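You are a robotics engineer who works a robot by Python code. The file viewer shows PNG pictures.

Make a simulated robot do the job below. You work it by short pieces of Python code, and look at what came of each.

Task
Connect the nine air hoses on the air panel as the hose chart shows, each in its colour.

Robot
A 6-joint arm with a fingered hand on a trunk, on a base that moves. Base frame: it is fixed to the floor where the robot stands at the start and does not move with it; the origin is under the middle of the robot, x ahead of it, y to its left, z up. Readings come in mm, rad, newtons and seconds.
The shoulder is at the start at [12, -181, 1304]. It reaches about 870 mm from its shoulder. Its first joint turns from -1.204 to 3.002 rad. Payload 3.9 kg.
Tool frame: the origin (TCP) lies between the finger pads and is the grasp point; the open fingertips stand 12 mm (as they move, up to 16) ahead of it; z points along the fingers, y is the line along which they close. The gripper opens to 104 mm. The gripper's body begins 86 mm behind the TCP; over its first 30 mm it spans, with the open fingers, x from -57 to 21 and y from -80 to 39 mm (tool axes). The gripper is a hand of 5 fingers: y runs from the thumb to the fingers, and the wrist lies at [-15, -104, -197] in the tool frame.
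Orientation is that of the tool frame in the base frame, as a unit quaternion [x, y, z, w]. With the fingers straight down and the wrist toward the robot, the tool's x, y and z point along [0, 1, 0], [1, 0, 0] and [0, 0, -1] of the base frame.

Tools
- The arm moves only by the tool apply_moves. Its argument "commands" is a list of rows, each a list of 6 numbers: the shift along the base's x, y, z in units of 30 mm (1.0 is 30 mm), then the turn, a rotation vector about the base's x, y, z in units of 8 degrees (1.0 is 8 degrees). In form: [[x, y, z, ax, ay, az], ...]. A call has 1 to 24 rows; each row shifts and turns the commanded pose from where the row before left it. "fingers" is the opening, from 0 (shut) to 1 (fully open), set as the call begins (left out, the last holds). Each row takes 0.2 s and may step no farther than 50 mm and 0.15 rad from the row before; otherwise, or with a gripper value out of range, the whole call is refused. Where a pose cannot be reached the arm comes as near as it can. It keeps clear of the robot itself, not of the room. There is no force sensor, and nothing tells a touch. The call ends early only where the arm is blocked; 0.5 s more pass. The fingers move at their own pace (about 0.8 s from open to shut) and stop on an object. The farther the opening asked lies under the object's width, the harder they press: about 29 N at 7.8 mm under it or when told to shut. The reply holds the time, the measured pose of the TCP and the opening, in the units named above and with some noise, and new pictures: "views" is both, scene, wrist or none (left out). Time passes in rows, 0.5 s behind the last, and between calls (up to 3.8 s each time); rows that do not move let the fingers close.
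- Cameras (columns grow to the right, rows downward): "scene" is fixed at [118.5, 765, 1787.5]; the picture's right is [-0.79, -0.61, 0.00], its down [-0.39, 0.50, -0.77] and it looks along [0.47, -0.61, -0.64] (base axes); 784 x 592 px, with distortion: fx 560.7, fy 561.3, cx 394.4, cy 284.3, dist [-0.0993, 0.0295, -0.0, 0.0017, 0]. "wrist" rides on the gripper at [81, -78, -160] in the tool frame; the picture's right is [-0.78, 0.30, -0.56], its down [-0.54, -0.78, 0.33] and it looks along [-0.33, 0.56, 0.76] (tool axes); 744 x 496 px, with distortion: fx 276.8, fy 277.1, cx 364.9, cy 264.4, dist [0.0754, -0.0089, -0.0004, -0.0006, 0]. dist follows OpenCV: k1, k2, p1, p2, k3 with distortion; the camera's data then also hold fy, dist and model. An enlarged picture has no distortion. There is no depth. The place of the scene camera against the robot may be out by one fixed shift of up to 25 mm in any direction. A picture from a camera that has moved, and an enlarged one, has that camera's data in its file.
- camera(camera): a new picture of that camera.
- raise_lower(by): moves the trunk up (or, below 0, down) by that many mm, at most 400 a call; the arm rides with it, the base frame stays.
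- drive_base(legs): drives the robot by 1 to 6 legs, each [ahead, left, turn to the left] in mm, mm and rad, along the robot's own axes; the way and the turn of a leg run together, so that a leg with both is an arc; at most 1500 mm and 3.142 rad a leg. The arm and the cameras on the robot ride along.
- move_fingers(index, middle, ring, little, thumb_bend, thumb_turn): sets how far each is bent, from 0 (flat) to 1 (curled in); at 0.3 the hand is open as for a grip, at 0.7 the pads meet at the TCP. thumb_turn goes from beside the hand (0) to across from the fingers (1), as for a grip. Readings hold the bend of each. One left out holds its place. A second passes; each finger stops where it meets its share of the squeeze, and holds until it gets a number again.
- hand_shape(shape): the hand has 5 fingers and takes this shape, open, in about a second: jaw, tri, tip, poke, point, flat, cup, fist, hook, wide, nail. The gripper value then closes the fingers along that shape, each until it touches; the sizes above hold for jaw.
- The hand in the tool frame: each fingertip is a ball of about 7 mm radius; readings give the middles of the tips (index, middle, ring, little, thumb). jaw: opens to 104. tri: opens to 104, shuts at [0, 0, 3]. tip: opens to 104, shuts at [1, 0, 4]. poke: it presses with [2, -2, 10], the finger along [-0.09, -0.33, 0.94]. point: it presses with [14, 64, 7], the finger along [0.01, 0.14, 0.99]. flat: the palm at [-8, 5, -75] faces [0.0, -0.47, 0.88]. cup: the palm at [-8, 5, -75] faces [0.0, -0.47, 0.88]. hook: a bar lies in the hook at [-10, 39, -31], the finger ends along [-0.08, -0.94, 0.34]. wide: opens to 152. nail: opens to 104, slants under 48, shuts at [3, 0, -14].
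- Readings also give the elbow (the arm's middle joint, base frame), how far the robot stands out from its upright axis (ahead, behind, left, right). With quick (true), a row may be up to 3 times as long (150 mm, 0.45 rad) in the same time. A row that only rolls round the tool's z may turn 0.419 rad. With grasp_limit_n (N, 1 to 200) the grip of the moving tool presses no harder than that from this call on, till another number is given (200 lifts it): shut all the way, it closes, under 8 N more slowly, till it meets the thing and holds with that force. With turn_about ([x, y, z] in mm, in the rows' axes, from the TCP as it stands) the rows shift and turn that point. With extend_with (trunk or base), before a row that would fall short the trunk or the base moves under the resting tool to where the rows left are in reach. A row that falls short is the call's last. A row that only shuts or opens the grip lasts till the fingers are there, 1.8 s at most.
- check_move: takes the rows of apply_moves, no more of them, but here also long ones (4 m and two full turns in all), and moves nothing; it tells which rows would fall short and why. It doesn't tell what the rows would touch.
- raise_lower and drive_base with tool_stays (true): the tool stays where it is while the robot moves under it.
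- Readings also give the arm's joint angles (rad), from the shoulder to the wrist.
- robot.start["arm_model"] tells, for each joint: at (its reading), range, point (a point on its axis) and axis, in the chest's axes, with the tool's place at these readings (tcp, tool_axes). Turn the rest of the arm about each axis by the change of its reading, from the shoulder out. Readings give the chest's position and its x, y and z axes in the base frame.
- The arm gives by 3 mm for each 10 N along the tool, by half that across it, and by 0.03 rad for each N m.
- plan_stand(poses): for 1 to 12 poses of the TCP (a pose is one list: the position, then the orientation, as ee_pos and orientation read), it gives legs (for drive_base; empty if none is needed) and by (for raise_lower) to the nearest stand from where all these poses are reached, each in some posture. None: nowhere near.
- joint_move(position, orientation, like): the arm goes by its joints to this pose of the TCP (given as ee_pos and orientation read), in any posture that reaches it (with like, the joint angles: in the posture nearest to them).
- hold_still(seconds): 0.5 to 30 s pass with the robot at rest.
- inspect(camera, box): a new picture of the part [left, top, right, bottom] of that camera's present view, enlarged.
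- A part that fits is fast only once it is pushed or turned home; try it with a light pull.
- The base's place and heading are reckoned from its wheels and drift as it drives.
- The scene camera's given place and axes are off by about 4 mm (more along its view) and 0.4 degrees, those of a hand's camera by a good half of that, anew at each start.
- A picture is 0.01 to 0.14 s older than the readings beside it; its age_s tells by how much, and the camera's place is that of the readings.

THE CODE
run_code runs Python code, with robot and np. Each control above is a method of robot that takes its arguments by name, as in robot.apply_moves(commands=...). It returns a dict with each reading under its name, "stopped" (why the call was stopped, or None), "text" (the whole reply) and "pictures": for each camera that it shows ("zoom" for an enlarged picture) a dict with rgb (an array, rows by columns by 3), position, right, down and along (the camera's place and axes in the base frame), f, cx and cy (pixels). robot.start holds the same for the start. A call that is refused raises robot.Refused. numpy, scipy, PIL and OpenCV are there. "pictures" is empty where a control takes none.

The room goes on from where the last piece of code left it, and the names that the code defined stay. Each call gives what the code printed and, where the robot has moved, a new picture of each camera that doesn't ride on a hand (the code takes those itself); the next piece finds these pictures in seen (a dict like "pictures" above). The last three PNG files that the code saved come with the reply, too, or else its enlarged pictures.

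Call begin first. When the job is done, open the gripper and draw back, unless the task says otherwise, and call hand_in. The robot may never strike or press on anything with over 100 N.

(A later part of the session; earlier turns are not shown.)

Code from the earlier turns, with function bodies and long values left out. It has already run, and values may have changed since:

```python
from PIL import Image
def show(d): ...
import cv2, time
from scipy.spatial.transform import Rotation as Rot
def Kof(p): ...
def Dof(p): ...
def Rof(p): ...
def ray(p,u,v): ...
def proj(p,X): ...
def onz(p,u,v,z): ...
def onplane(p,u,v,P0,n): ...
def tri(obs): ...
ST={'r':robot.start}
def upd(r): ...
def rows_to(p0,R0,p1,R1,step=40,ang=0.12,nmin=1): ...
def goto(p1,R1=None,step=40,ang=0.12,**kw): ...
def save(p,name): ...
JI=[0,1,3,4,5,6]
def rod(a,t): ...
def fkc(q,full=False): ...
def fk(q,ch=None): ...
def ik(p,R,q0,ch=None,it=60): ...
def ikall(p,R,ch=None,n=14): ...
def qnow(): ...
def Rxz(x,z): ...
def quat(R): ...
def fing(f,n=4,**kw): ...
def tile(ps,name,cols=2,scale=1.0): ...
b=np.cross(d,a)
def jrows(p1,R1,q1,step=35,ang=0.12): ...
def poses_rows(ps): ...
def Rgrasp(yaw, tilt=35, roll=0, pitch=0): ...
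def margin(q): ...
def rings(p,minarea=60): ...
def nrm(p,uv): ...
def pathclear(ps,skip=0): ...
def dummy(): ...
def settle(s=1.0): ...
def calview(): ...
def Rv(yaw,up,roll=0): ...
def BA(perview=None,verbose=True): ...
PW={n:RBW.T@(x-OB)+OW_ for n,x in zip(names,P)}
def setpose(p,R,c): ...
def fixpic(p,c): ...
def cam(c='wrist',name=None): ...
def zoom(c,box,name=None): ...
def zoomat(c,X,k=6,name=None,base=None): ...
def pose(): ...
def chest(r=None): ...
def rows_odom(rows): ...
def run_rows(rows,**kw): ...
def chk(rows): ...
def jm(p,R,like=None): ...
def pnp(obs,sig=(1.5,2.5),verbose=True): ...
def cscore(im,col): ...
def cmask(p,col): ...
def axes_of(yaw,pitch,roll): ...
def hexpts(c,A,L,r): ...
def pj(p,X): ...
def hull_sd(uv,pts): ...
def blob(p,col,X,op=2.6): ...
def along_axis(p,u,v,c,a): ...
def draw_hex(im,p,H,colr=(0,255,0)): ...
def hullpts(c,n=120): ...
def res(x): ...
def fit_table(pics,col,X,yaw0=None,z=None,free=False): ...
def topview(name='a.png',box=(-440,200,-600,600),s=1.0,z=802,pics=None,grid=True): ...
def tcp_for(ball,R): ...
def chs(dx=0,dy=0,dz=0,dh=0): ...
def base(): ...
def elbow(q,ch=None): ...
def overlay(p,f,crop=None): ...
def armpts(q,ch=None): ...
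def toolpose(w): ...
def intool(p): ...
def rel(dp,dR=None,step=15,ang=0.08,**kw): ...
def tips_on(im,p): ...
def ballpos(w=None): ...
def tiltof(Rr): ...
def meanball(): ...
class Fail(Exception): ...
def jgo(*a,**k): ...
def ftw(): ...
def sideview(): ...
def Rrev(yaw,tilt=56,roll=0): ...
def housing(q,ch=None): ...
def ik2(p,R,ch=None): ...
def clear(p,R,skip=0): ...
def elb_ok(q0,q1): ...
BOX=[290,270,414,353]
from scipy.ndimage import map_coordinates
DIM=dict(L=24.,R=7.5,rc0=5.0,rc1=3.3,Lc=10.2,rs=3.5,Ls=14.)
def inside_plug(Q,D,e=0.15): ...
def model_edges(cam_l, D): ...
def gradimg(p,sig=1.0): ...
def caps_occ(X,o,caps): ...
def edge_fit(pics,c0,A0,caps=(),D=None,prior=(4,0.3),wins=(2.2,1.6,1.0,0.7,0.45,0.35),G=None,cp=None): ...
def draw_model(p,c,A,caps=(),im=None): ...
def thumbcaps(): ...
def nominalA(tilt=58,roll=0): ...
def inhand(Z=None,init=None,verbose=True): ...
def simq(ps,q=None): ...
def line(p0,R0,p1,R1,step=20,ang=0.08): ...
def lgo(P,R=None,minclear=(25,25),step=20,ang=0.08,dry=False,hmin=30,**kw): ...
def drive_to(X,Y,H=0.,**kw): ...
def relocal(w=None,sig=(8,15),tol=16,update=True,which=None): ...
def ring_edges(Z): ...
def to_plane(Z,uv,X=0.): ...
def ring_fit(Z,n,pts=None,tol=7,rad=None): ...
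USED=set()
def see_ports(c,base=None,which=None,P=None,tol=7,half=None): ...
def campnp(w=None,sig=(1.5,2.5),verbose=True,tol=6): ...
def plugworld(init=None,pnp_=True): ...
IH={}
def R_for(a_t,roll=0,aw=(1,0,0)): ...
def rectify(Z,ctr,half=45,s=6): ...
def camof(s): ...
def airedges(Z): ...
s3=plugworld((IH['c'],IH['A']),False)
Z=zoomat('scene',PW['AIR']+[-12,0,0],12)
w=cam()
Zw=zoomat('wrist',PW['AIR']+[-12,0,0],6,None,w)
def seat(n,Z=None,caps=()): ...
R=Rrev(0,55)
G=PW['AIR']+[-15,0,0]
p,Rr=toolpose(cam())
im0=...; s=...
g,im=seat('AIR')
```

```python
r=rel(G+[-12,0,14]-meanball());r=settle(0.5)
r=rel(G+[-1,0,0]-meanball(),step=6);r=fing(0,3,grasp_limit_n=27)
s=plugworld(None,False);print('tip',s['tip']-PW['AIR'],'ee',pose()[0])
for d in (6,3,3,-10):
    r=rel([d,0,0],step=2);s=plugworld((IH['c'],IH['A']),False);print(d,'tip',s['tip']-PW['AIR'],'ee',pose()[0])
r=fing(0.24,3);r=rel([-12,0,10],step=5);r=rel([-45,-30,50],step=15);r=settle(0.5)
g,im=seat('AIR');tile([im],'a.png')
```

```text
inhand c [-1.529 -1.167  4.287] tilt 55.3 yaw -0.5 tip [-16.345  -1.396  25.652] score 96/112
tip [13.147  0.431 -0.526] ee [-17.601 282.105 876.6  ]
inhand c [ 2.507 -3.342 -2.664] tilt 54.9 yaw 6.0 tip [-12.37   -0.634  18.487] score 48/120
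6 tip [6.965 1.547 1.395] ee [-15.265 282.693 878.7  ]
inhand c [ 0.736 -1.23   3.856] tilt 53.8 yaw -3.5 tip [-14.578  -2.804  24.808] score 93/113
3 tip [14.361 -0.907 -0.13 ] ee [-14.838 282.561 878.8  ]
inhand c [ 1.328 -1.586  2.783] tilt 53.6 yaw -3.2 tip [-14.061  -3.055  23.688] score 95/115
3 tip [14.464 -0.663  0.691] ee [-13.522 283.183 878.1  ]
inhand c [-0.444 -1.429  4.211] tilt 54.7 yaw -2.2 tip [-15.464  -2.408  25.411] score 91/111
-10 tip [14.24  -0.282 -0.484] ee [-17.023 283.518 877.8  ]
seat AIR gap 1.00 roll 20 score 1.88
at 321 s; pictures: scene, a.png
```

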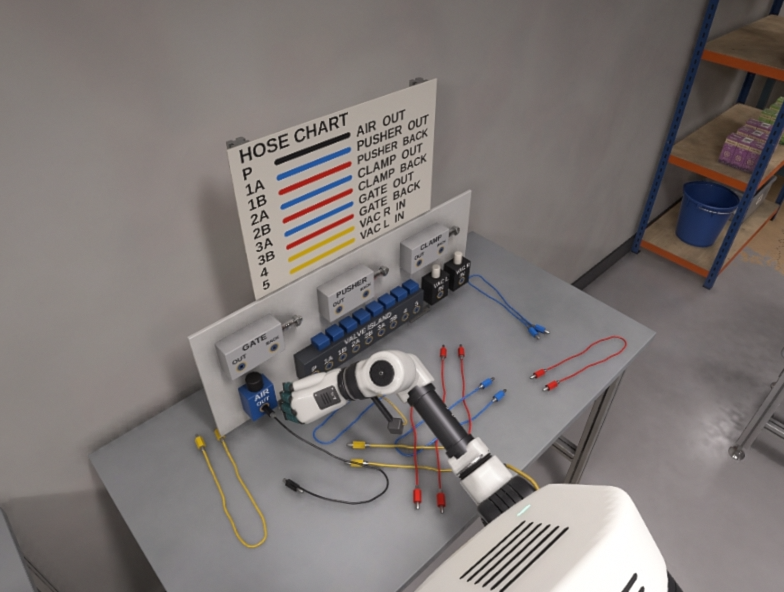

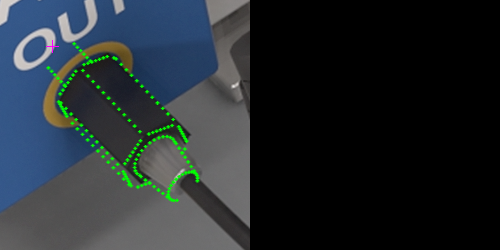

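```python
def seat(n,Z=None,verbose=True):
    Z=Z or zoomat('scene',PW[n]+[-14,0,0],10);gx,gy=gradimg(Z,1.4);o=np.array(Z['position']);cache={}
    for ro in range(0,60,5):
        A=rod(np.array([1.,0,0]),np.radians(ro));P,T=model_edges(A.T@(o-PW[n]+[12,0,0]),DIM);k=P[:,0]<12.01;cache[ro]=(P[k],T[k])
    def pose_(x):
        A=Rot.from_rotvec(np.radians([0,x[2],x[3]])).as_matrix()@rod(np.array([1.,0,0]),np.radians(x[1]));return PW[n]+[5,0,0]-A[:,0]*(17+x[0]),A
    def score(x):
        P,T=cache[int(round(x[1]/5)*5)%60];x=np.array(x,float);x[1]=(x[1]+2.5)%60-2.5;c,A=pose_(x)
        X=c+P@A.T;u=pj(Z,X);t=pj(Z,X+0.1*T@A.T)-u;t/=np.linalg.norm(t,axis=1)[:,None]+1e-9;co=[u[:,1],u[:,0]];g=0;gt=0
        for ch in range(3):
            a=map_coordinates(gx[...,ch],co,order=1);b=map_coordinates(gy[...,ch],co,order=1);g=g+(-a*t[:,1]+b*t[:,0])**2;gt=gt+(a*t[:,0]+b*t[:,1])**2
        return np.minimum(np.maximum(np.sqrt(g/3)-np.sqrt(gt/3),0),6).mean()-0.004*(x[2]**2+x[3]**2)
    from scipy.optimize import minimize
    C=sorted([(score([g,ro,p,y]),g,ro,p,y) for ro in range(0,60,10) for g in np.r_[np.arange(0,3,0.6),np.arange(3,12,0.8)] for p,y in ((0,0),(-2.5,0),(2.5,0),(0,2.5),(0,-2.5))])[::-1][:5]
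    rs=[minimize(lambda x:-score(x),c[1:],method='Nelder-Mead',options=dict(initial_simplex=np.array(c[1:])+np.vstack([np.zeros(4),np.diag([.4,4,1.2,1.2])]),maxfev=120)) for c in C]
    b=min(rs,key=lambda r:r.fun);x=b.x
    if verbose: print('seat',n,'gap %.2f roll %.0f pitch %.1f yaw %.1f score %.2f'%(*x,-b.fun))
    u=pj(Z,PW[n]+[-14,0,0])[0].astype(int);return x[0],draw_model(Z,*pose_(x))[max(u[1]-125,0):u[1]+125,max(u[0]-125,0):u[0]+125]
t0=time.time();g,im=seat('AIR');print(time.time()-t0);Image.fromarray(cv2.resize(im,None,fx=2,fy=2)).save('a.png')
```

```text
seat AIR gap 0.49 roll 11 pitch -0.4 yaw 2.3 score 3.77
3.3209993839263916
at 321 s; pictures: a.png
```

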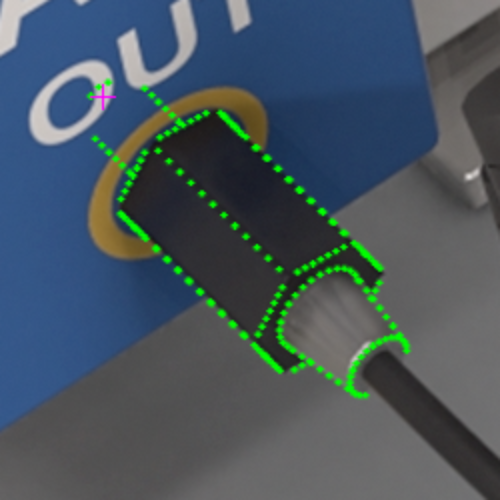

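```python
USED.add('AIR')
def Rdown(xyaw): return Rgrasp(xyaw,0)
print(base(),chest()[0])
for P in [(-150,320),(-150,200),(-250,200),(-250,50),(-150,50),(-330,150)]:
    print(P)
    for xy in (-30,0,30,90,150,180,210):
        R=Rdown(xy);s=ik2(tcp_for([*P,809],R),R)
        print('  ',xy,' | '.join('%s h%3.0f e%4.0f'%(q[JI].round(1),housing(q)[0],elbow(q)[2]) for q in s))
r=lgo([-150,200,1000],Rrev(0,58))
Z=zoomat('scene',[-150,320,806],8,'a.png')
```

```text
(array([-711.618,  438.863,    0.   ]), np.float64(-0.49864575562544755)) [-725.055  435.534 1192.3  ]
(-150, 320)
   -30 [ 1.  -0.4  0.5 -0.7 -2.   2.3] h123 e1039
   0 [ 0.7 -0.3  1.3  2.2  1.9 -1.8] h147 e 957
   30 [ 0.5 -0.3  1.6  2.3  1.7 -2.3] h149 e 921
   90 [ 0.5 -0.3  1.6 -0.3 -1.4 -0. ] h164 e 910
   150 [ 0.6 -0.   1.5  0.5 -1.7 -0.9] h149 e 925 | [ 0.6  0.2  1.2 -2.4  1.5  2.1] h116 e 934
   180 [ 0.8 -0.   1.2  0.7 -1.9 -1.3] h147 e 965 | [ 0.8  0.2  0.9 -2.4  1.7  1.5] h110 e 976
   210 [ 1.  -0.1  0.7  0.6 -2.  -1.9] h147 e1030 | [ 1.1  0.1  0.4 -2.6  1.8  1. ] h118 e1047
(-150, 200)
   -30 [ 0.9 -0.2  0.7 -0.6 -2.   2.1] h117 e1002
   0 [ 0.7 -0.2  1.1 -0.8 -1.8  1.5] h110 e 951 | [ 0.7  0.   1.4  2.4  1.9 -1.9] h147 e 940
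   30 [ 0.6 -0.2  1.4 -0.7 -1.5  1. ] h117 e 918 | [ 0.5  0.1  1.6  2.7  1.7 -2.3] h149 e 911
   90 [ 0.4  0.   1.7  0.  -1.4  0. ] h165 e 895
   150 [ 0.6  0.3  1.4  0.8 -1.7 -0.9] h148 e 939 | [ 0.7  0.4  1.1 -2.2  1.5  1.9] h113 e 960
   180 [ 0.9  0.2  1.1  0.8 -1.9 -1.5] h147 e 985 | [ 0.9  0.4  0.7 -2.3  1.7  1.3] h112 e1006
   210 [ 1.2  0.1  0.3  0.6 -1.9 -2.2] h148 e1092
(-250, 200)
   -30 
   0 [ 0.4 -0.3  1.6 -0.9 -1.8  1.4] h111 e 901
   30 [ 0.3 -0.3  1.8 -0.8 -1.6  0.9] h121 e 885 | [ 0.3  0.1  2.   2.7  1.9 -2.3] h149 e 875
   90 [ 0.2  0.1  2.1  0.1 -1.5  0. ] h163 e 865 | [ 0.2  0.6  1.9 -2.6  1.4 -2.9] h160 e 917
   150 [ 0.3  0.4  1.9  1.  -1.7 -0.7] h150 e 903 | [ 0.3  0.6  1.5 -2.   1.5  2.1] h117 e 934
   180 [ 0.5  0.4  1.7  1.1 -2.  -1.2] h147 e 920 | [ 0.5  0.5  1.3 -2.   1.8  1.6] h110 e 942
   210 
(-250, 50)
   -30 
   0 [ 0.4  0.2  1.6 -0.5 -1.9  1.3] h112 e 894
   30 [ 0.3  0.2  1.8 -0.3 -1.6  1. ] h119 e 883
   90 [ 0.1  0.7  1.9  0.6 -1.2  0.3] h149 e 942
   150 [ 0.3  0.8  1.6  1.3 -1.5 -1. ] h148 e 975 | [ 0.4  0.8  1.1 -1.7  1.5  1.8] h111 e 987
   180 [ 0.6  0.6  1.3  1.3 -1.9 -1.5] h147 e 978 | [ 0.7  0.7  0.9 -2.   1.8  1.2] h113 e 998
   210 
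(-150, 50)
   -30 [ 1.   0.1  0.6 -0.5 -1.8  1.9] h113 e1011 | [ 0.9  0.3  0.9  2.7  1.9 -1.4] h147 e1011
   0 [ 0.7  0.1  1.1 -0.6 -1.7  1.4] h111 e 951 | [ 0.7  0.3  1.3  2.8  1.8 -1.9] h147 e 961
   30 [ 0.6  0.2  1.4 -0.4 -1.5  0.9] h119 e 920
   90 [ 0.5  0.5  1.5  0.5 -1.3 -0. ] h164 e 927 | [ 0.5  0.7  1.3 -2.4  1.1  2.9] h152 e 969
   150 [ 0.8  0.5  1.   1.  -1.6 -1.2] h147 e 999 | [ 0.9  0.6  0.6 -2.1  1.5  1.5] h110 e1025
   180 
   210 
(-330, 150)
   -30 
   0 [ 0.2 -0.2  1.9 -0.9 -1.9  1.3] h113 e 871
   30 [ 0.1 -0.1  2.1 -0.7 -1.7  0.8] h123 e 863
   90 [-0.2  0.4  2.3  0.3 -1.4  0.3] h147 e 894 | [-0.1  1.1  2.1 -2.4  1.1 -2.6] h153 e1027
   150 [-0.   0.9  2.1  1.3 -1.3 -0.6] h151 e 981 | [ 0.   0.9  1.7 -1.7  1.2  2.1] h116 e 990
   180 [ 0.2  0.7  1.9  1.4 -1.7 -1.1] h147 e 949 | [ 0.2  0.7  1.5 -1.7  1.7  1.6] h110 e 958
   210
at 322 s; pictures: scene, a.png
```

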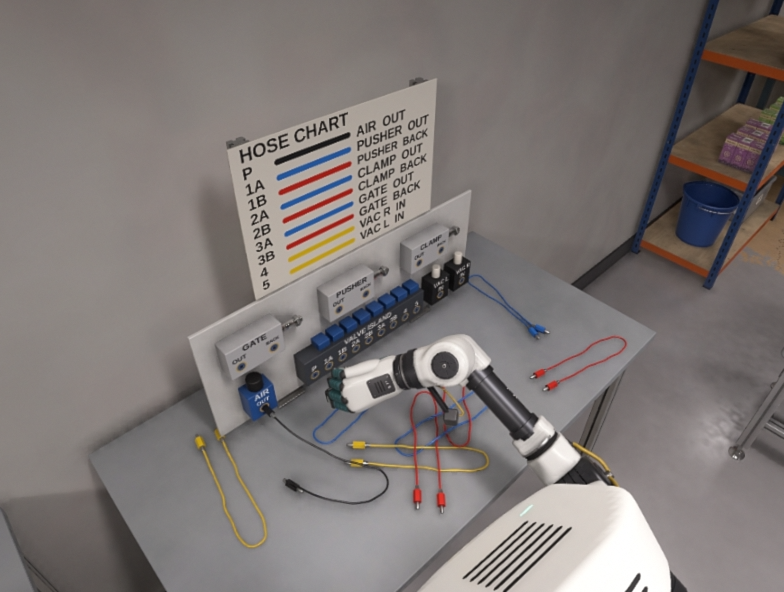

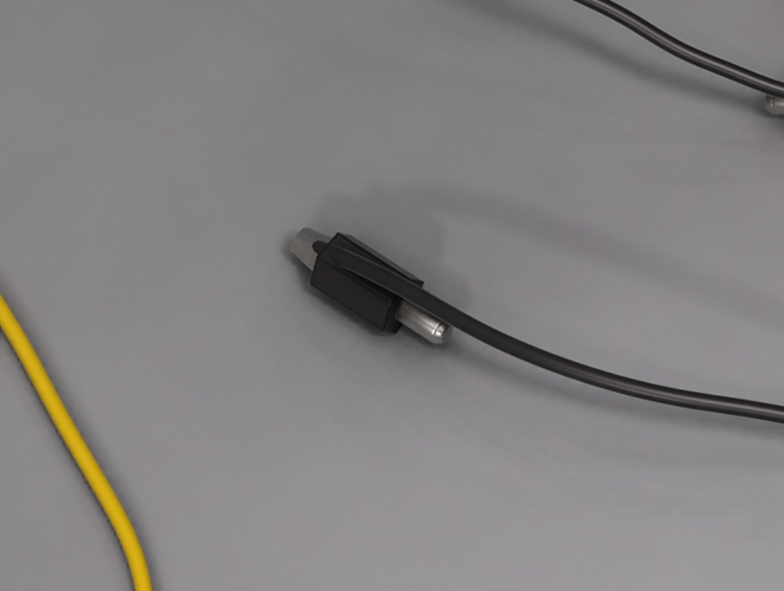

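```python
def plug_from_pts(Z,tip,cone,z=807.):
    t1=onz(Z,*tip,z);t2=onz(Z,*cone,z);a=(t1-t2);L=np.linalg.norm(a);a/=L
    return (t1+t2)/2-1.9*a,np.degrees(np.arctan2(a[1],a[0])),L
ZP=806.8
cK,yK,L=plug_from_pts(Z,(442,333),(297,239));print(cK,yK,L)
r=drive_to(-715,530,0)
R=Rdown(150);P=np.array([-170,300,960.]);s=ik2(P,R);print(s,qnow())
qN=[q for q in s if q[5]<0][0]
r=jm(P,R,like=qN);print(qnow())
```

```text
[-142.708  324.637  807.   ] -165.70506122809132 47.55031184683757
base (array([-722.648,  527.955,    0.   ]), np.float64(-0.15487107854695487)) None
[array([ 0.787,  0.304,  0.   ,  1.695,  0.922, -1.952, -0.651]), array([ 0.819,  0.479,  0.   ,  1.328, -2.132,  1.778,  2.188])] [ 0.447  0.698  0.     1.712 -1.759  1.105  1.302]
[ 0.794  0.283  0.     1.705  0.897 -1.97  -0.644]
at 331 s; pictures: scene
```

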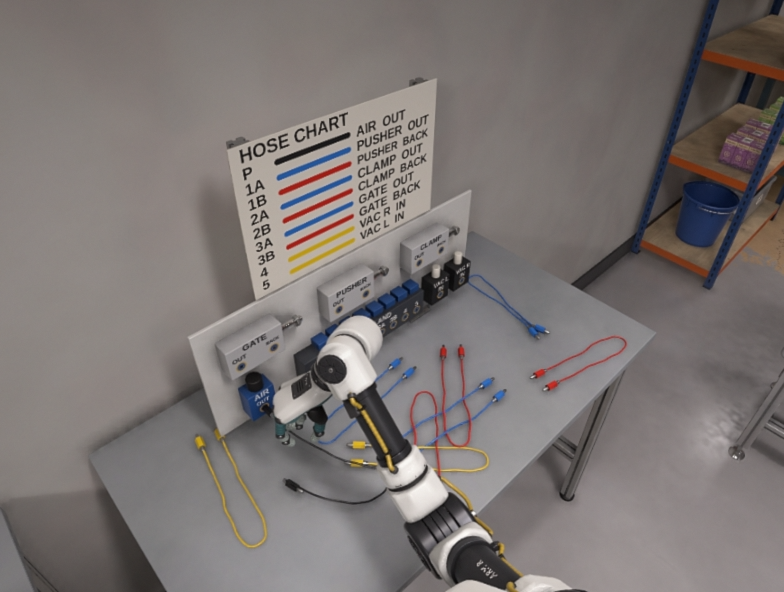

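```python
r=lgo([-140,290,900],Rv(30,25));settle(1)
w=cam('wrist','a.png');relocal(w,tol=7)
def simpath(wps,q=None,p0=None,verbose=True):
    p,R=p0 or pose();ps=[(p,R)]
    for P,R1 in wps: ps+=line(ps[-1][0],ps[-1][1],P,R1)[1:]
    Q,ok=simq(ps,q);H=np.array([housing(q) for q in Q]).min(0);e=min([x[2] if x[0]>-520 else 2000 for x in map(elbow,Q)])
    if verbose: print('ok',ok,'jump %.2f'%np.abs(np.diff(Q,axis=0)).max(),'clear',pathclear(ps[1:]),'housing',H,'elbow',round(e),'\n qmin',Q.min(0)[JI].round(2),'qmax',Q.max(0)[JI].round(2))
    return ok,Q
G=np.r_[cK[:2],809.]
wps=[(tcp_for(G+[0,0,30],Rdown(150)),Rdown(150)),(tcp_for(G+[0,0,25],Rdown(194)),Rdown(194)),(tcp_for(G,Rdown(194)),Rdown(194)),(tcp_for(G+[0,0,6],Rdown(105)),Rdown(105)),(tcp_for(G+[-10,0,6],Rdown(15)),Rdown(15))]
_=simpath(wps)
```

```text
relocal ['GO', 'GB'] [ 0.824 -0.753 -0.332  0.068  0.277 -0.684] cost 0.0
ok True jump 0.09 clear [ 2.3   49.627] housing [121.314  52.853] elbow 906 
 qmin [ 0.36 -0.28  0.82 -0.88 -1.99 -1.72] qmax [ 1.    0.4   1.9   0.87 -1.13  1.3 ]
at 334 s; pictures: scene, a.png
```

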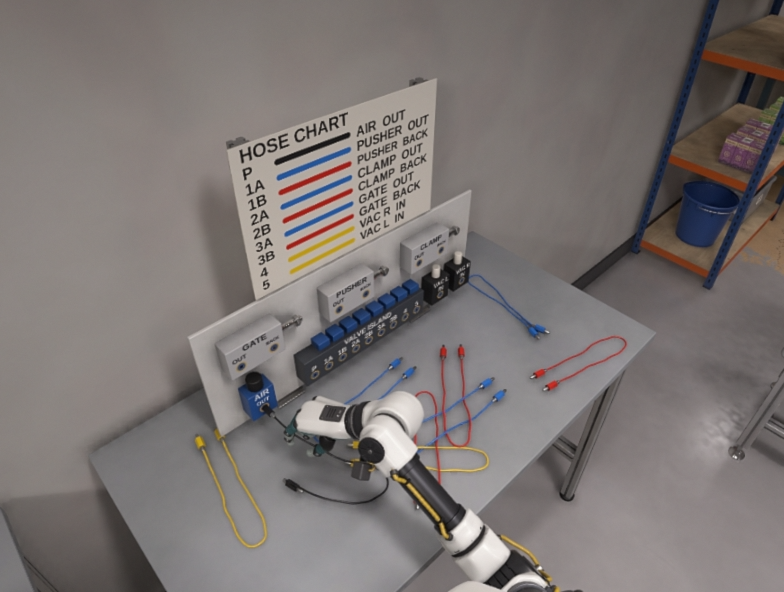

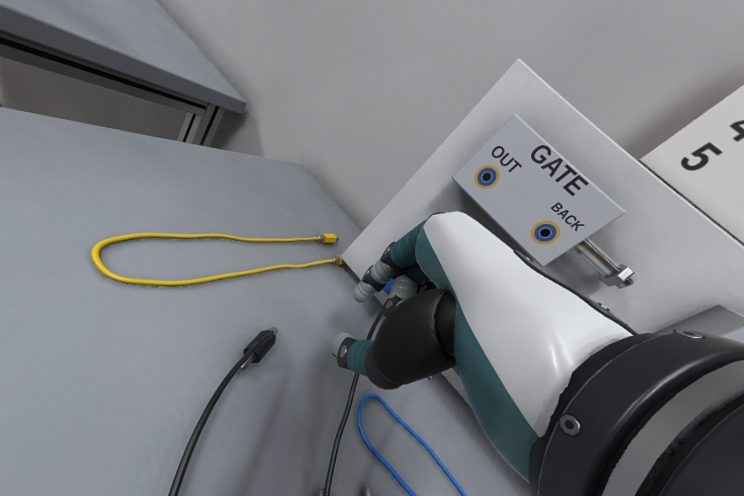

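```python
def meanball(n=1):
    a,b=ballpos();return 0.6*a+0.4*b
def precise(G,R,step=5,tol=0.0):
    p,Rr=toolpose(cam());r=rel(np.array(G)-meanball(),R@Rr.T,step=step)
    if r.get('stopped'): raise Fail('stopped')
    return r
R=Rdown(191)
lgo(tcp_for(G+[0,0,45],Rdown(150)),Rdown(150),minclear=(15,25),fingers=0.27)
lgo(tcp_for(G+[0,0,22],R),R,minclear=(10,25));settle(0.5)
precise(G+[0,0,8],R);settle(0.5);d=np.r_[G[:2],808.3]-meanball();rel(d,step=3);print(ballpos(),qnow())
Z=[zoom('wrist',BOX)]
r=fing(0,3,grasp_limit_n=7);print(r['width']);Z.append(zoom('wrist',BOX))
r=rel([0,0,5],step=3);print(r['width']);Z.append(zoom('wrist',BOX))
tile(Z,'a.png',3,0.6)
```

```text
(array([-144.071,  325.241,  809.16 ]), array([-143.337,  323.61 ,  809.   ])) [ 0.97   0.122  0.     0.895  0.733 -1.918 -1.651]
8.8
9.9
at 344 s; pictures: scene, a.png
```

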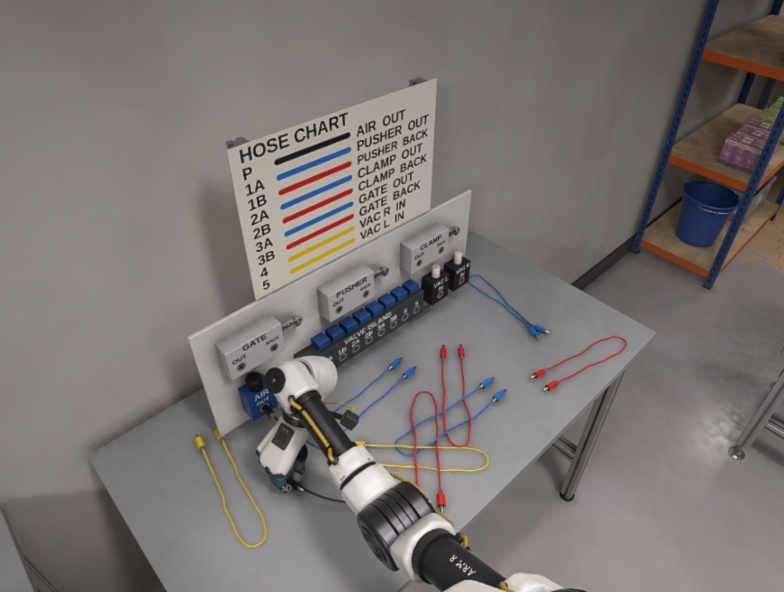

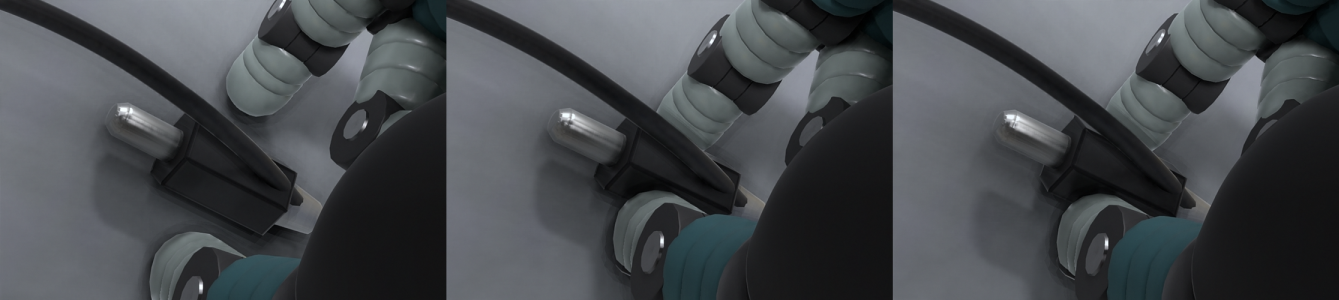

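```python
Z=[]
lgo(tcp_for(G+[0,0,5],Rdown(105)),Rdown(105),minclear=(0,25),ang=0.12);Z.append(zoom('wrist',BOX));print(ST['r']['width'])
lgo(tcp_for(G+[-5,0,5],Rdown(15)),Rdown(15),minclear=(0,25),ang=0.12);Z.append(zoom('wrist',BOX));print(ST['r']['width'])
b=meanball();rel([0,0,809.3-b[2]],step=3);fing(0.27,3);Z.append(zoom('wrist',BOX))
rel([0,0,40],step=10)
tile(Z,'a.png',3,0.6);cam('wrist','b.png');print(qnow())
```

```text
6.1
lgo: ok True jump 0.12 clear [ 7.3   94.756] housing [118.62  138.842] elbow 921 q [ 0.66 -0.28  0.    1.18 -0.87 -1.65  1.31] would fall short: row 9, 10, 11, 12, 13, 14 (row 9: the arm would meet the robot's body; short by 0.0 mm and 0.105 rad; another posture of the arm reaches the last pose; with extend_with the robot looks for a place from which the rows are in reach)
f
Traceback (most recent call last):
  File "code77", line 4, in <module>
    lgo(tcp_for(G+[-5,0,5],Rdown(15)),Rdown(15),minclear=(0,25),ang=0.12);Z.append(zoom('wrist',BOX));print(ST['r']['width'])
    ~~~^^^^^^^^^^^^^^^^^^^^^^^^^^^^^^^^^^^^^^^^^^^^^^^^^^^^^^^^^^^^^^^^^^
  File "code54", line 10, in lgo
    raise Fail('lgo')
Fail: lgo
at 347 s; pictures: scene, 627_zoom.png
```

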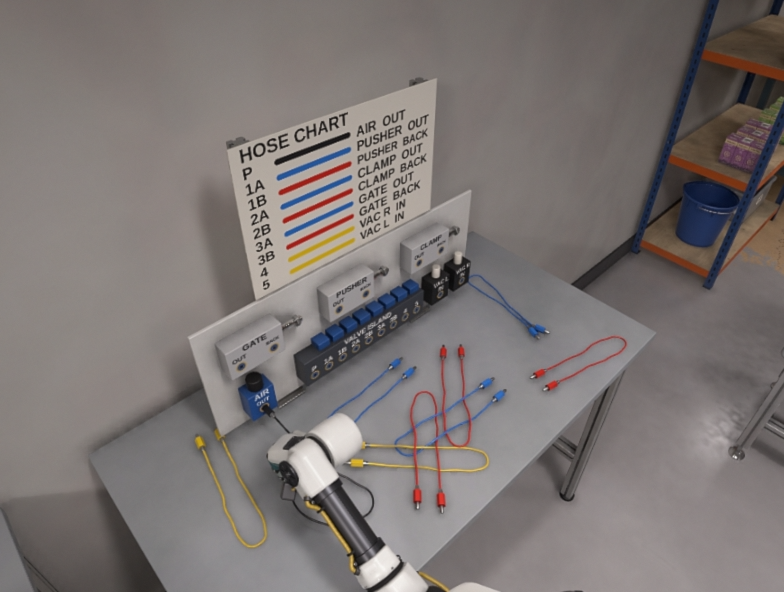

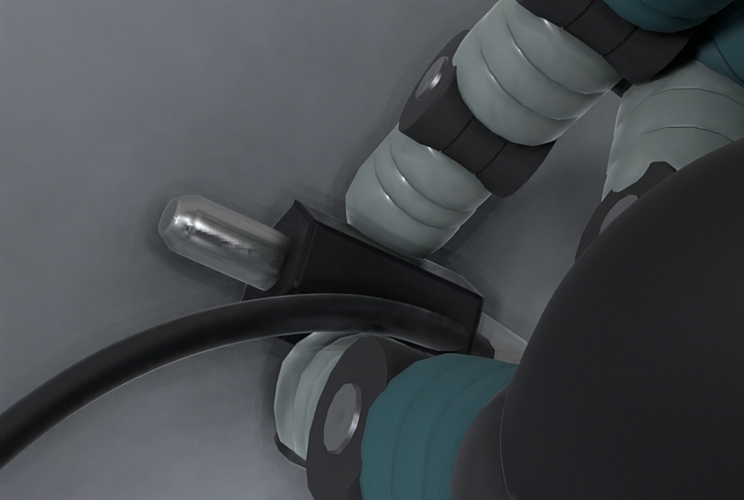

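```python
b=meanball();rel([0,0,810-b[2]],step=3);fing(0.27,3)
rel([0,0,50],step=10);lgo([-200,250,930],Rv(15,10),minclear=(15,25))
r=drive_to(-745,520,18);settle(1)
w=cam('wrist','a.png');relocal(w,tol=7);Z=zoomat('scene',[-145,320,806],8,'b.png');print(qnow())
```

```text
base (array([-739.116,  522.701,    0.   ]), np.float64(18.369794625556136)) None
too few ports []
[ 0.372  0.422  0.     2.115  0.555 -1.541  0.024]
at 356 s; pictures: scene, a.png, b.png
```

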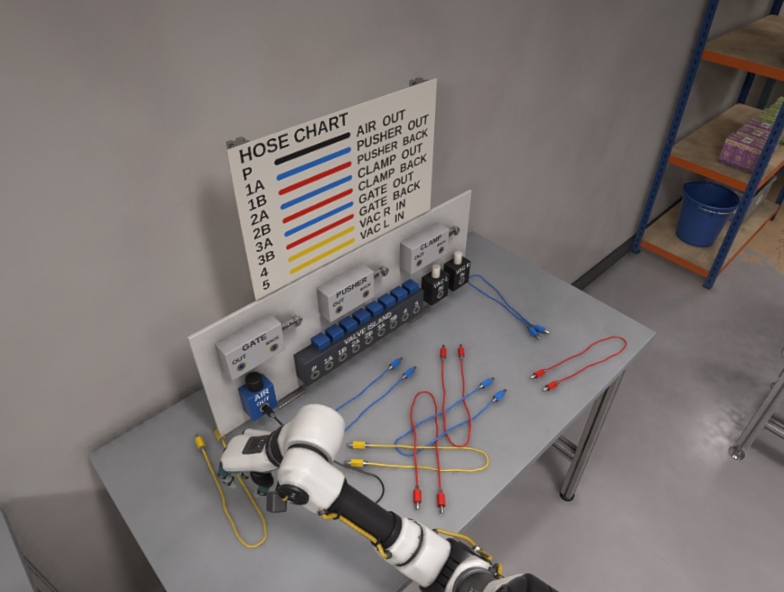

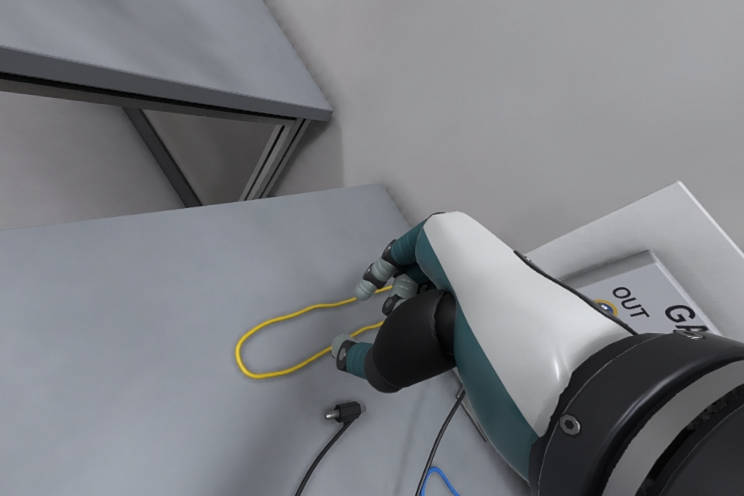

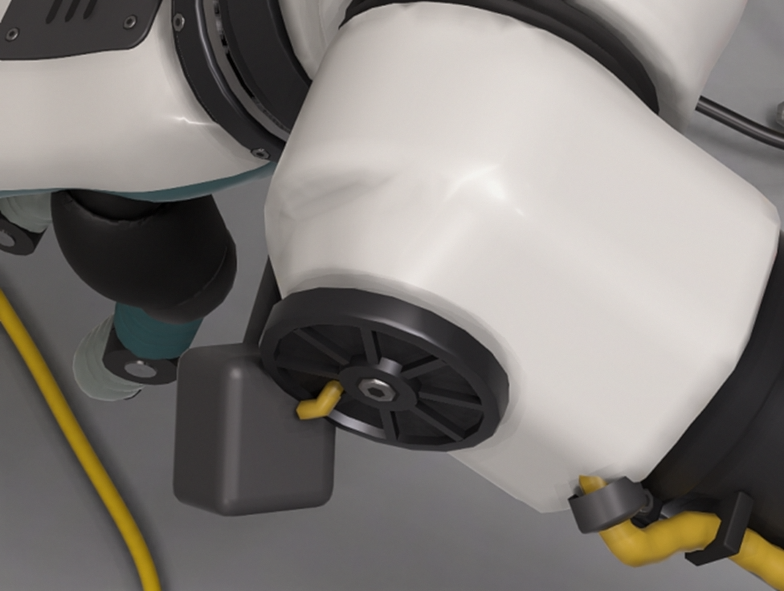

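```python
lgo([-170,270,930],Rv(20,20));settle(1)
w=cam('wrist','a.png');relocal(w,tol=7);w=cam();Z=zoomat('wrist',[-143,325,807],6,'b.png',w);print(qnow())
```

```text
lgo: ok False jump 0.21 clear [112.053 113.761] housing [180.203 208.846] elbow 912 q [-0.32  1.33  0.    2.18  0.71 -0.55  0.66] 
Traceback (most recent call last):
  File "code79", line 2, in <module>
    lgo([-170,270,930],Rv(20,20));settle(1)
    ~~~^^^^^^^^^^^^^^^^^^^^^^^^^^
  File "code54", line 10, in lgo
    raise Fail('lgo')
Fail: lgo
at 356 s; pictures: none, as the robot has not moved
```

```python
lgo([-125,310,915],Rv(15,15));settle(1)
w=cam('wrist','a.png');relocal(w,tol=7);w=cam();Z=zoomat('wrist',[-143,325,807],6,'b.png',w);print(qnow())
```

```text
relocal ['GO', 'GB'] [-0.98  -3.082  1.144 -0.774 -0.822 -1.971] cost 0.5
[ 0.15   0.791  0.     2.037  0.518 -1.126  0.417]
at 359 s; pictures: scene, a.png, b.png
```

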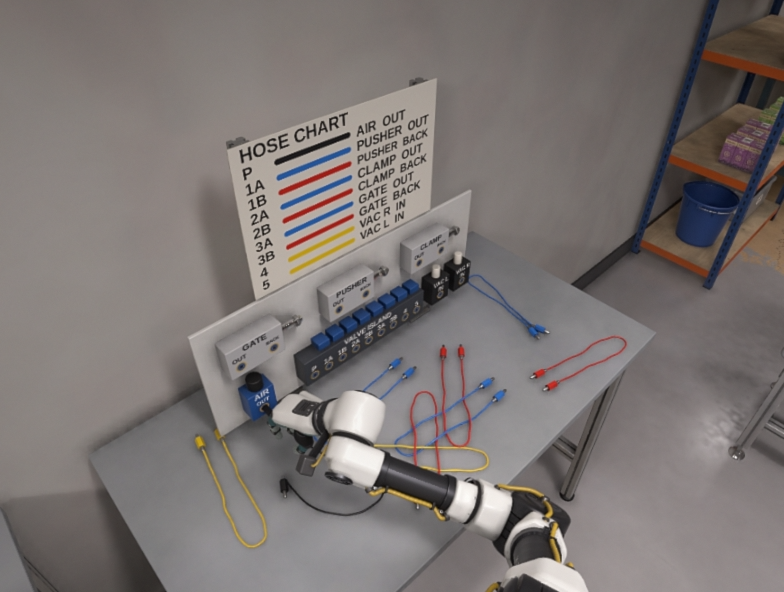

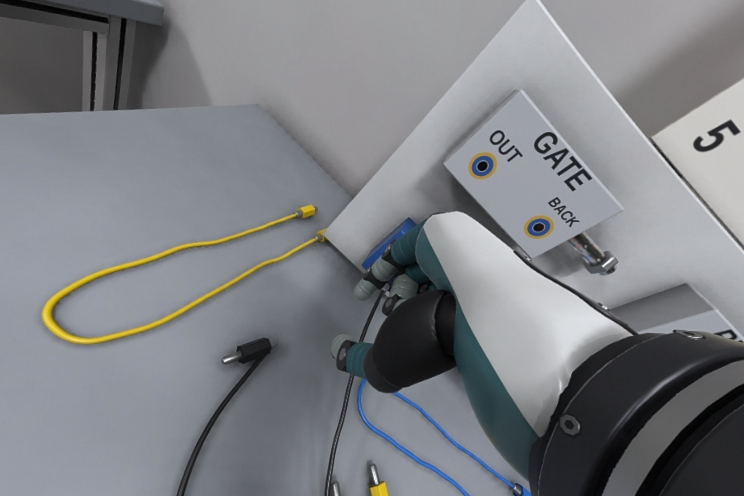

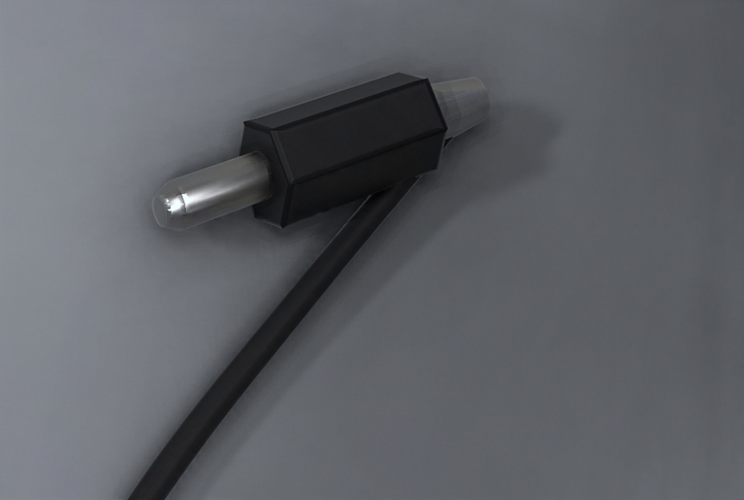

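```python
def fit_on_table(pics,c0,yaw,caps=(),rolls=(0,20,40),dyaws=(0,),verbose=True):
    G=[gradimg(p) for p in pics];best=None
    for ro in rolls:
      for dy in dyaws:
        f=edge_fit(pics,np.array(c0,float),axes_of(np.radians(yaw+dy),0,np.radians(ro)),caps,G=G,prior=(0.8,0.15) if len(pics)==1 else (3,0.3),wins=(2.0,1.4,0.9,0.6,0.4))
        if best is None or f[2]>best[2]: best=f
    c,A,sc,n=best;a=A[:,0];yw=np.degrees(np.arctan2(a[1],a[0]))
    if verbose: print('plug',c,'yaw %.1f pitch %.1f score %.0f/%d'%(yw,np.degrees(np.arcsin(a[2])),sc,n))
    return c,A,yw
cK,yK,L=plug_from_pts(Z,(160,210),(485,100));print(cK,yK,L)
cK,A,yK=fit_on_table([Z],cK,yK);Image.fromarray(draw_model(Z,cK,A)).save('a.png')
r=upd(robot.hand_shape(shape='poke'));print(r['fingertips'],r['bend'])
```

```text
[-133.341  336.787  807.   ] 149.5807815315387 48.86347062654667
plug [-130.623  336.942  801.254] yaw 150.0 pitch -1.4 score 113/160
[[2.1, 4.4, 4.2], [-8.7, -3.0, -44.5], [-25.2, -6.4, -49.0], [-37.9, -7.3, -55.8], [11.3, 0.5, -37.4]] [0.69, 0.92, 0.91, 0.92, 1.0, 0.93]
at 360 s; pictures: scene, a.png
```

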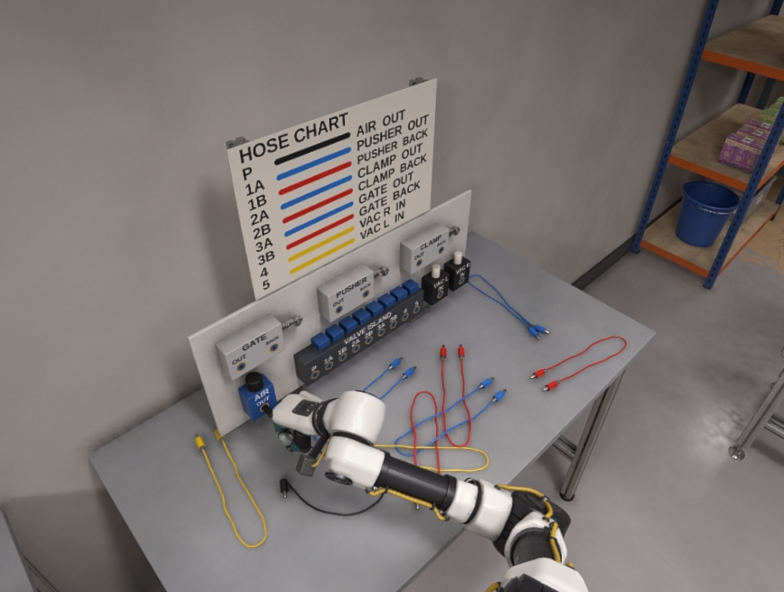

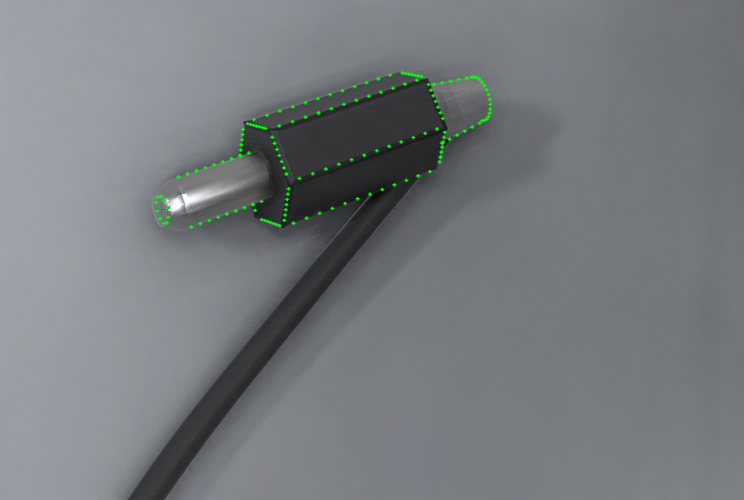

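```python
_fot=fit_on_table
def fit_on_table(pics,c0,yaw,caps=(),rolls=(0,20,40),dyaws=(0,),verbose=True):
    c,A,yw=_fot(pics,c0,yaw,caps,rolls,dyaws,verbose)
    if len(pics)==1:
        o=np.array(pics[0]['position']);c=o+(c-o)*(807+9*abs(A[2,0])-o[2])/(c[2]-o[2])
    return c,A,yw
def rz(d): return Rot.from_euler('z',d,degrees=True).as_matrix()
def tipw(k=0):
    w=cam();p,Rr=toolpose(w);pe,Re=pose();t=np.array(ST['r']['fingertips'][k]);return 0.6*(p+Rr@t)+0.4*(pe+Re@t)
def push_turn(c,yaw,dyaw,R,xs=21,ic=-4,z=810.):
    sg=-np.sign(dyaw);a=rz(yaw)@[1,0,0];IC=np.r_[(c+ic*a)[:2],z];v=rz(yaw)@[xs-ic,sg*10.5,0];v0=rz(yaw)@[xs-ic,sg*14.5,0]
    t=np.array(ST['r']['fingertips'][0])
    lgo(IC+v0+[0,0,28]-R@t,R,minclear=(10,25));settle(0.5);rel(IC+v0+[0,0,10]-tipw(),step=8);settle(0.5);rel(IC+v0-tipw(),step=4)
    n=int(abs(dyaw)/10)+1;pts=[v0]+[rz(dyaw*k/n)@v for k in range(n+1)];pts.append(pts[-1]+rz(yaw+dyaw)@[0,sg*3,0]);pts.append(pts[-1]+[0,0,12]);pts.append(pts[-1]+[0,0,25])
    run_rows([list(np.r_[(b-a_)/30,0,0,0]) for a_,b in zip(pts[:-1],pts[1:])])
    return IC+rz(yaw+dyaw)@[-ic,0,0]
cK,A,yK=fit_on_table([Z],[-133.3,336.8,807],150);print(cK)
c1=push_turn(cK,yK,-70,Rdown(100))
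lgo([-125,310,915],Rv(15,15));settle(0.5);w=cam();Z=zoomat('wrist',c1,6,'b.png',w)
```

```text
plug [-130.65   336.952  801.299] yaw 150.0 pitch -1.4 score 113/160
[-133.715  337.335  807.216]
at 370 s; pictures: scene, b.png
```

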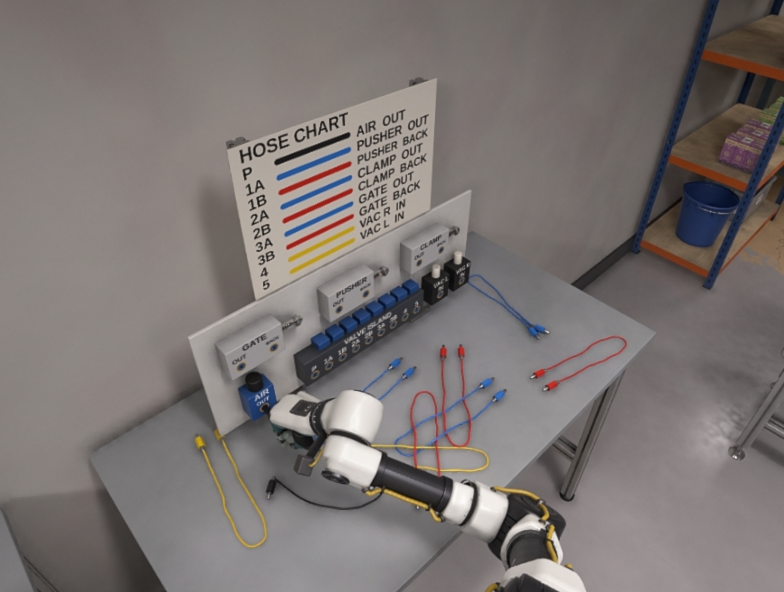

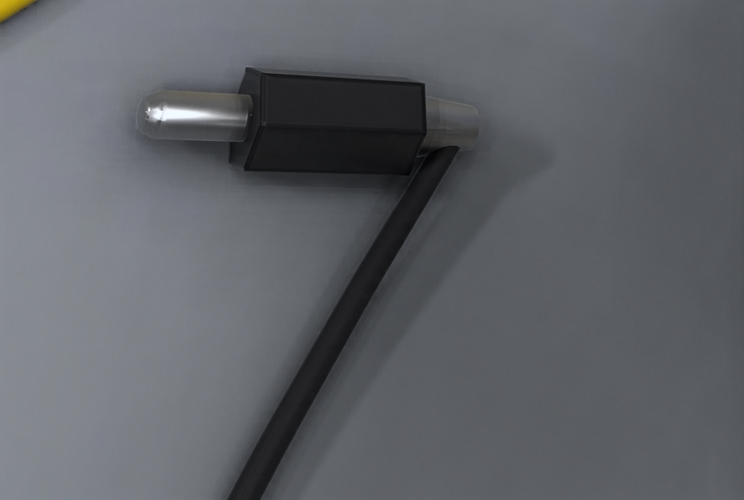

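```python
cK,yK,L=plug_from_pts(Z,(143,115),(477,128));cK,A,yK=fit_on_table([Z],cK,yK);print(cK,yK)
r=upd(robot.hand_shape(shape='tip'));fing(0.23,3)
def up_pinch(c,xyaw,F=7,opening=0.23,off=0):
    R=Rdown(xyaw);G=np.r_[c[:2],808.3]
    lgo(tcp_for(G+[0,0,30],R),R,minclear=(10,20),fingers=opening);settle(0.5)
    precise(G+[0,0,12],R,step=8);settle(0.5);rel(G-meanball(),step=4)
    r=fing(0,3,grasp_limit_n=F);print('pinch width',r['width']);return G
def carry(wps,dry=False,**kw):
    p,R=pose();ps=[(p,R)]
    for P,R1 in wps: ps+=line(ps[-1][0],ps[-1][1],P,R1,step=kw.get('step',15),ang=0.12)[1:]
    Q,ok=simq(ps);rows=poses_rows(ps);t=chk(rows);H=np.array([housing(q) for q in Q]).min(0);c=pathclear(ps)
    if dry or not ok or not t.startswith('every') or H[0]<kw.get('hmin',18) or H[1]<20 or c[1]<kw.get('pmin',15):
        print('carry: ok',ok,'clear',c,'housing',H,'qmin',Q.min(0)[JI].round(2),'qmax',Q.max(0)[JI].round(2),t[:200])
        if dry: return
        raise Fail('carry')
    r=run_rows(rows)
    if r.get('stopped'): raise Fail('stopped')
    return r
J=np.r_[(cK-20*rz(yK)@[1,0,0])[:2],813.]
wps=[(tcp_for(J+20*rz(y)@[1,0,0],Rdown(y)),Rdown(y)) for y in np.linspace(yK,15,8)]
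_=simpath(wps)
G=up_pinch(cK,yK);Z1=zoom('wrist',BOX)
rel([0,0,4],step=3);carry(wps[1:]);Z2=zoom('wrist',BOX);print(ST['r']['width'])
b=meanball();rel([0,0,809.5-b[2]],step=3);fing(0.25,3);Z3=zoom('wrist',BOX);rel([0,0,40],step=10)
tile([Z1,Z2,Z3],'a.png',3,0.6)
```

```text
plug [-116.141  356.088  805.636] yaw 129.8 pitch -1.7 score 101/162
[-117.064  356.079  807.26 ] 129.7792091408299
ok True jump 0.11 clear [ 6.3   41.375] housing [119.345  77.131] elbow 904 
 qmin [ 0.17  0.06  1.03 -0.61 -1.72 -0.31] qmax [ 0.77  0.77  2.03  0.71 -1.14  1.49]
pinch width 4.6
3.8
at 390 s; pictures: scene, a.png
```

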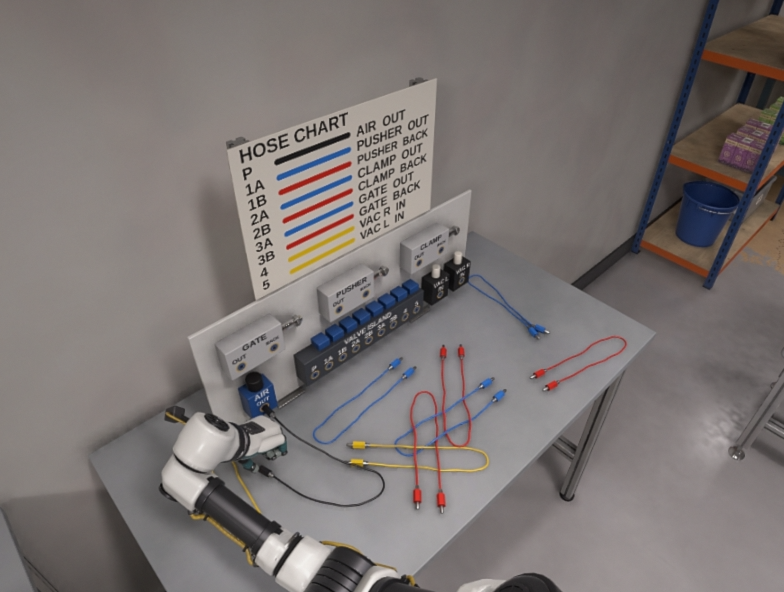

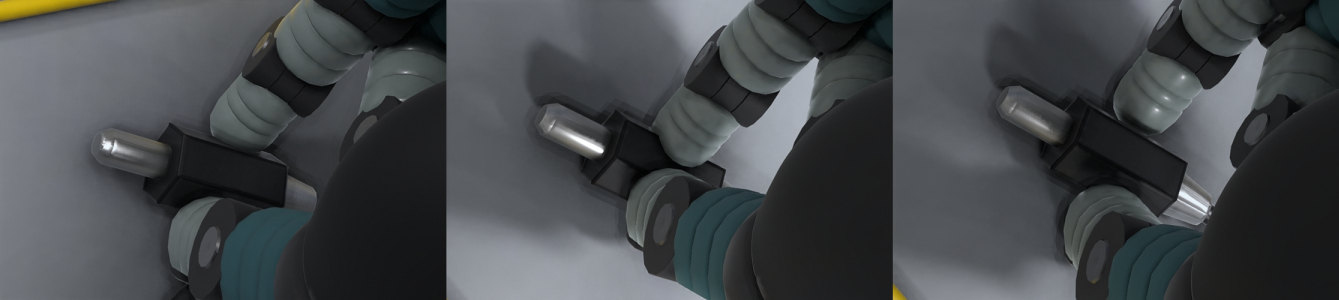

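```python
lgo([-140,370,930],Rv(0,20),minclear=(15,25))
r=drive_to(-718,440,0);print(pose()[0],qnow())
_=simpath([([-150,280,960],Rrev(0,30)),([-150,300,900],Rrev(0,58))])
lgo([-150,280,960],Rrev(0,30));lgo([-150,260,900],Rrev(0,58));settle(1)
w=cam('wrist','a.png');relocal(w,tol=7);w=cam();Z=zoomat('scene',[-85,345,807],10,'b.png');print(qnow())
```

```text
base (array([-722.984,  439.507,    0.   ]), np.float64(-0.5934532955416532)) None
[-196.401  105.637  930.8  ] [ 0.29   0.232  0.     2.1   -0.094 -1.375  0.354]
ok True jump 0.09 clear [ 94.701 123.285] housing [159.458 173.654] elbow 917 
 qmin [ 0.29  0.03  1.86 -0.09 -1.87 -1.76] qmax [ 0.7   0.27  2.15  0.79 -1.32  0.35]
too few ports ['P']
[ 0.295  0.199  0.     2.019  0.838 -1.246 -1.719]
at 405 s; pictures: scene, a.png, b.png
```

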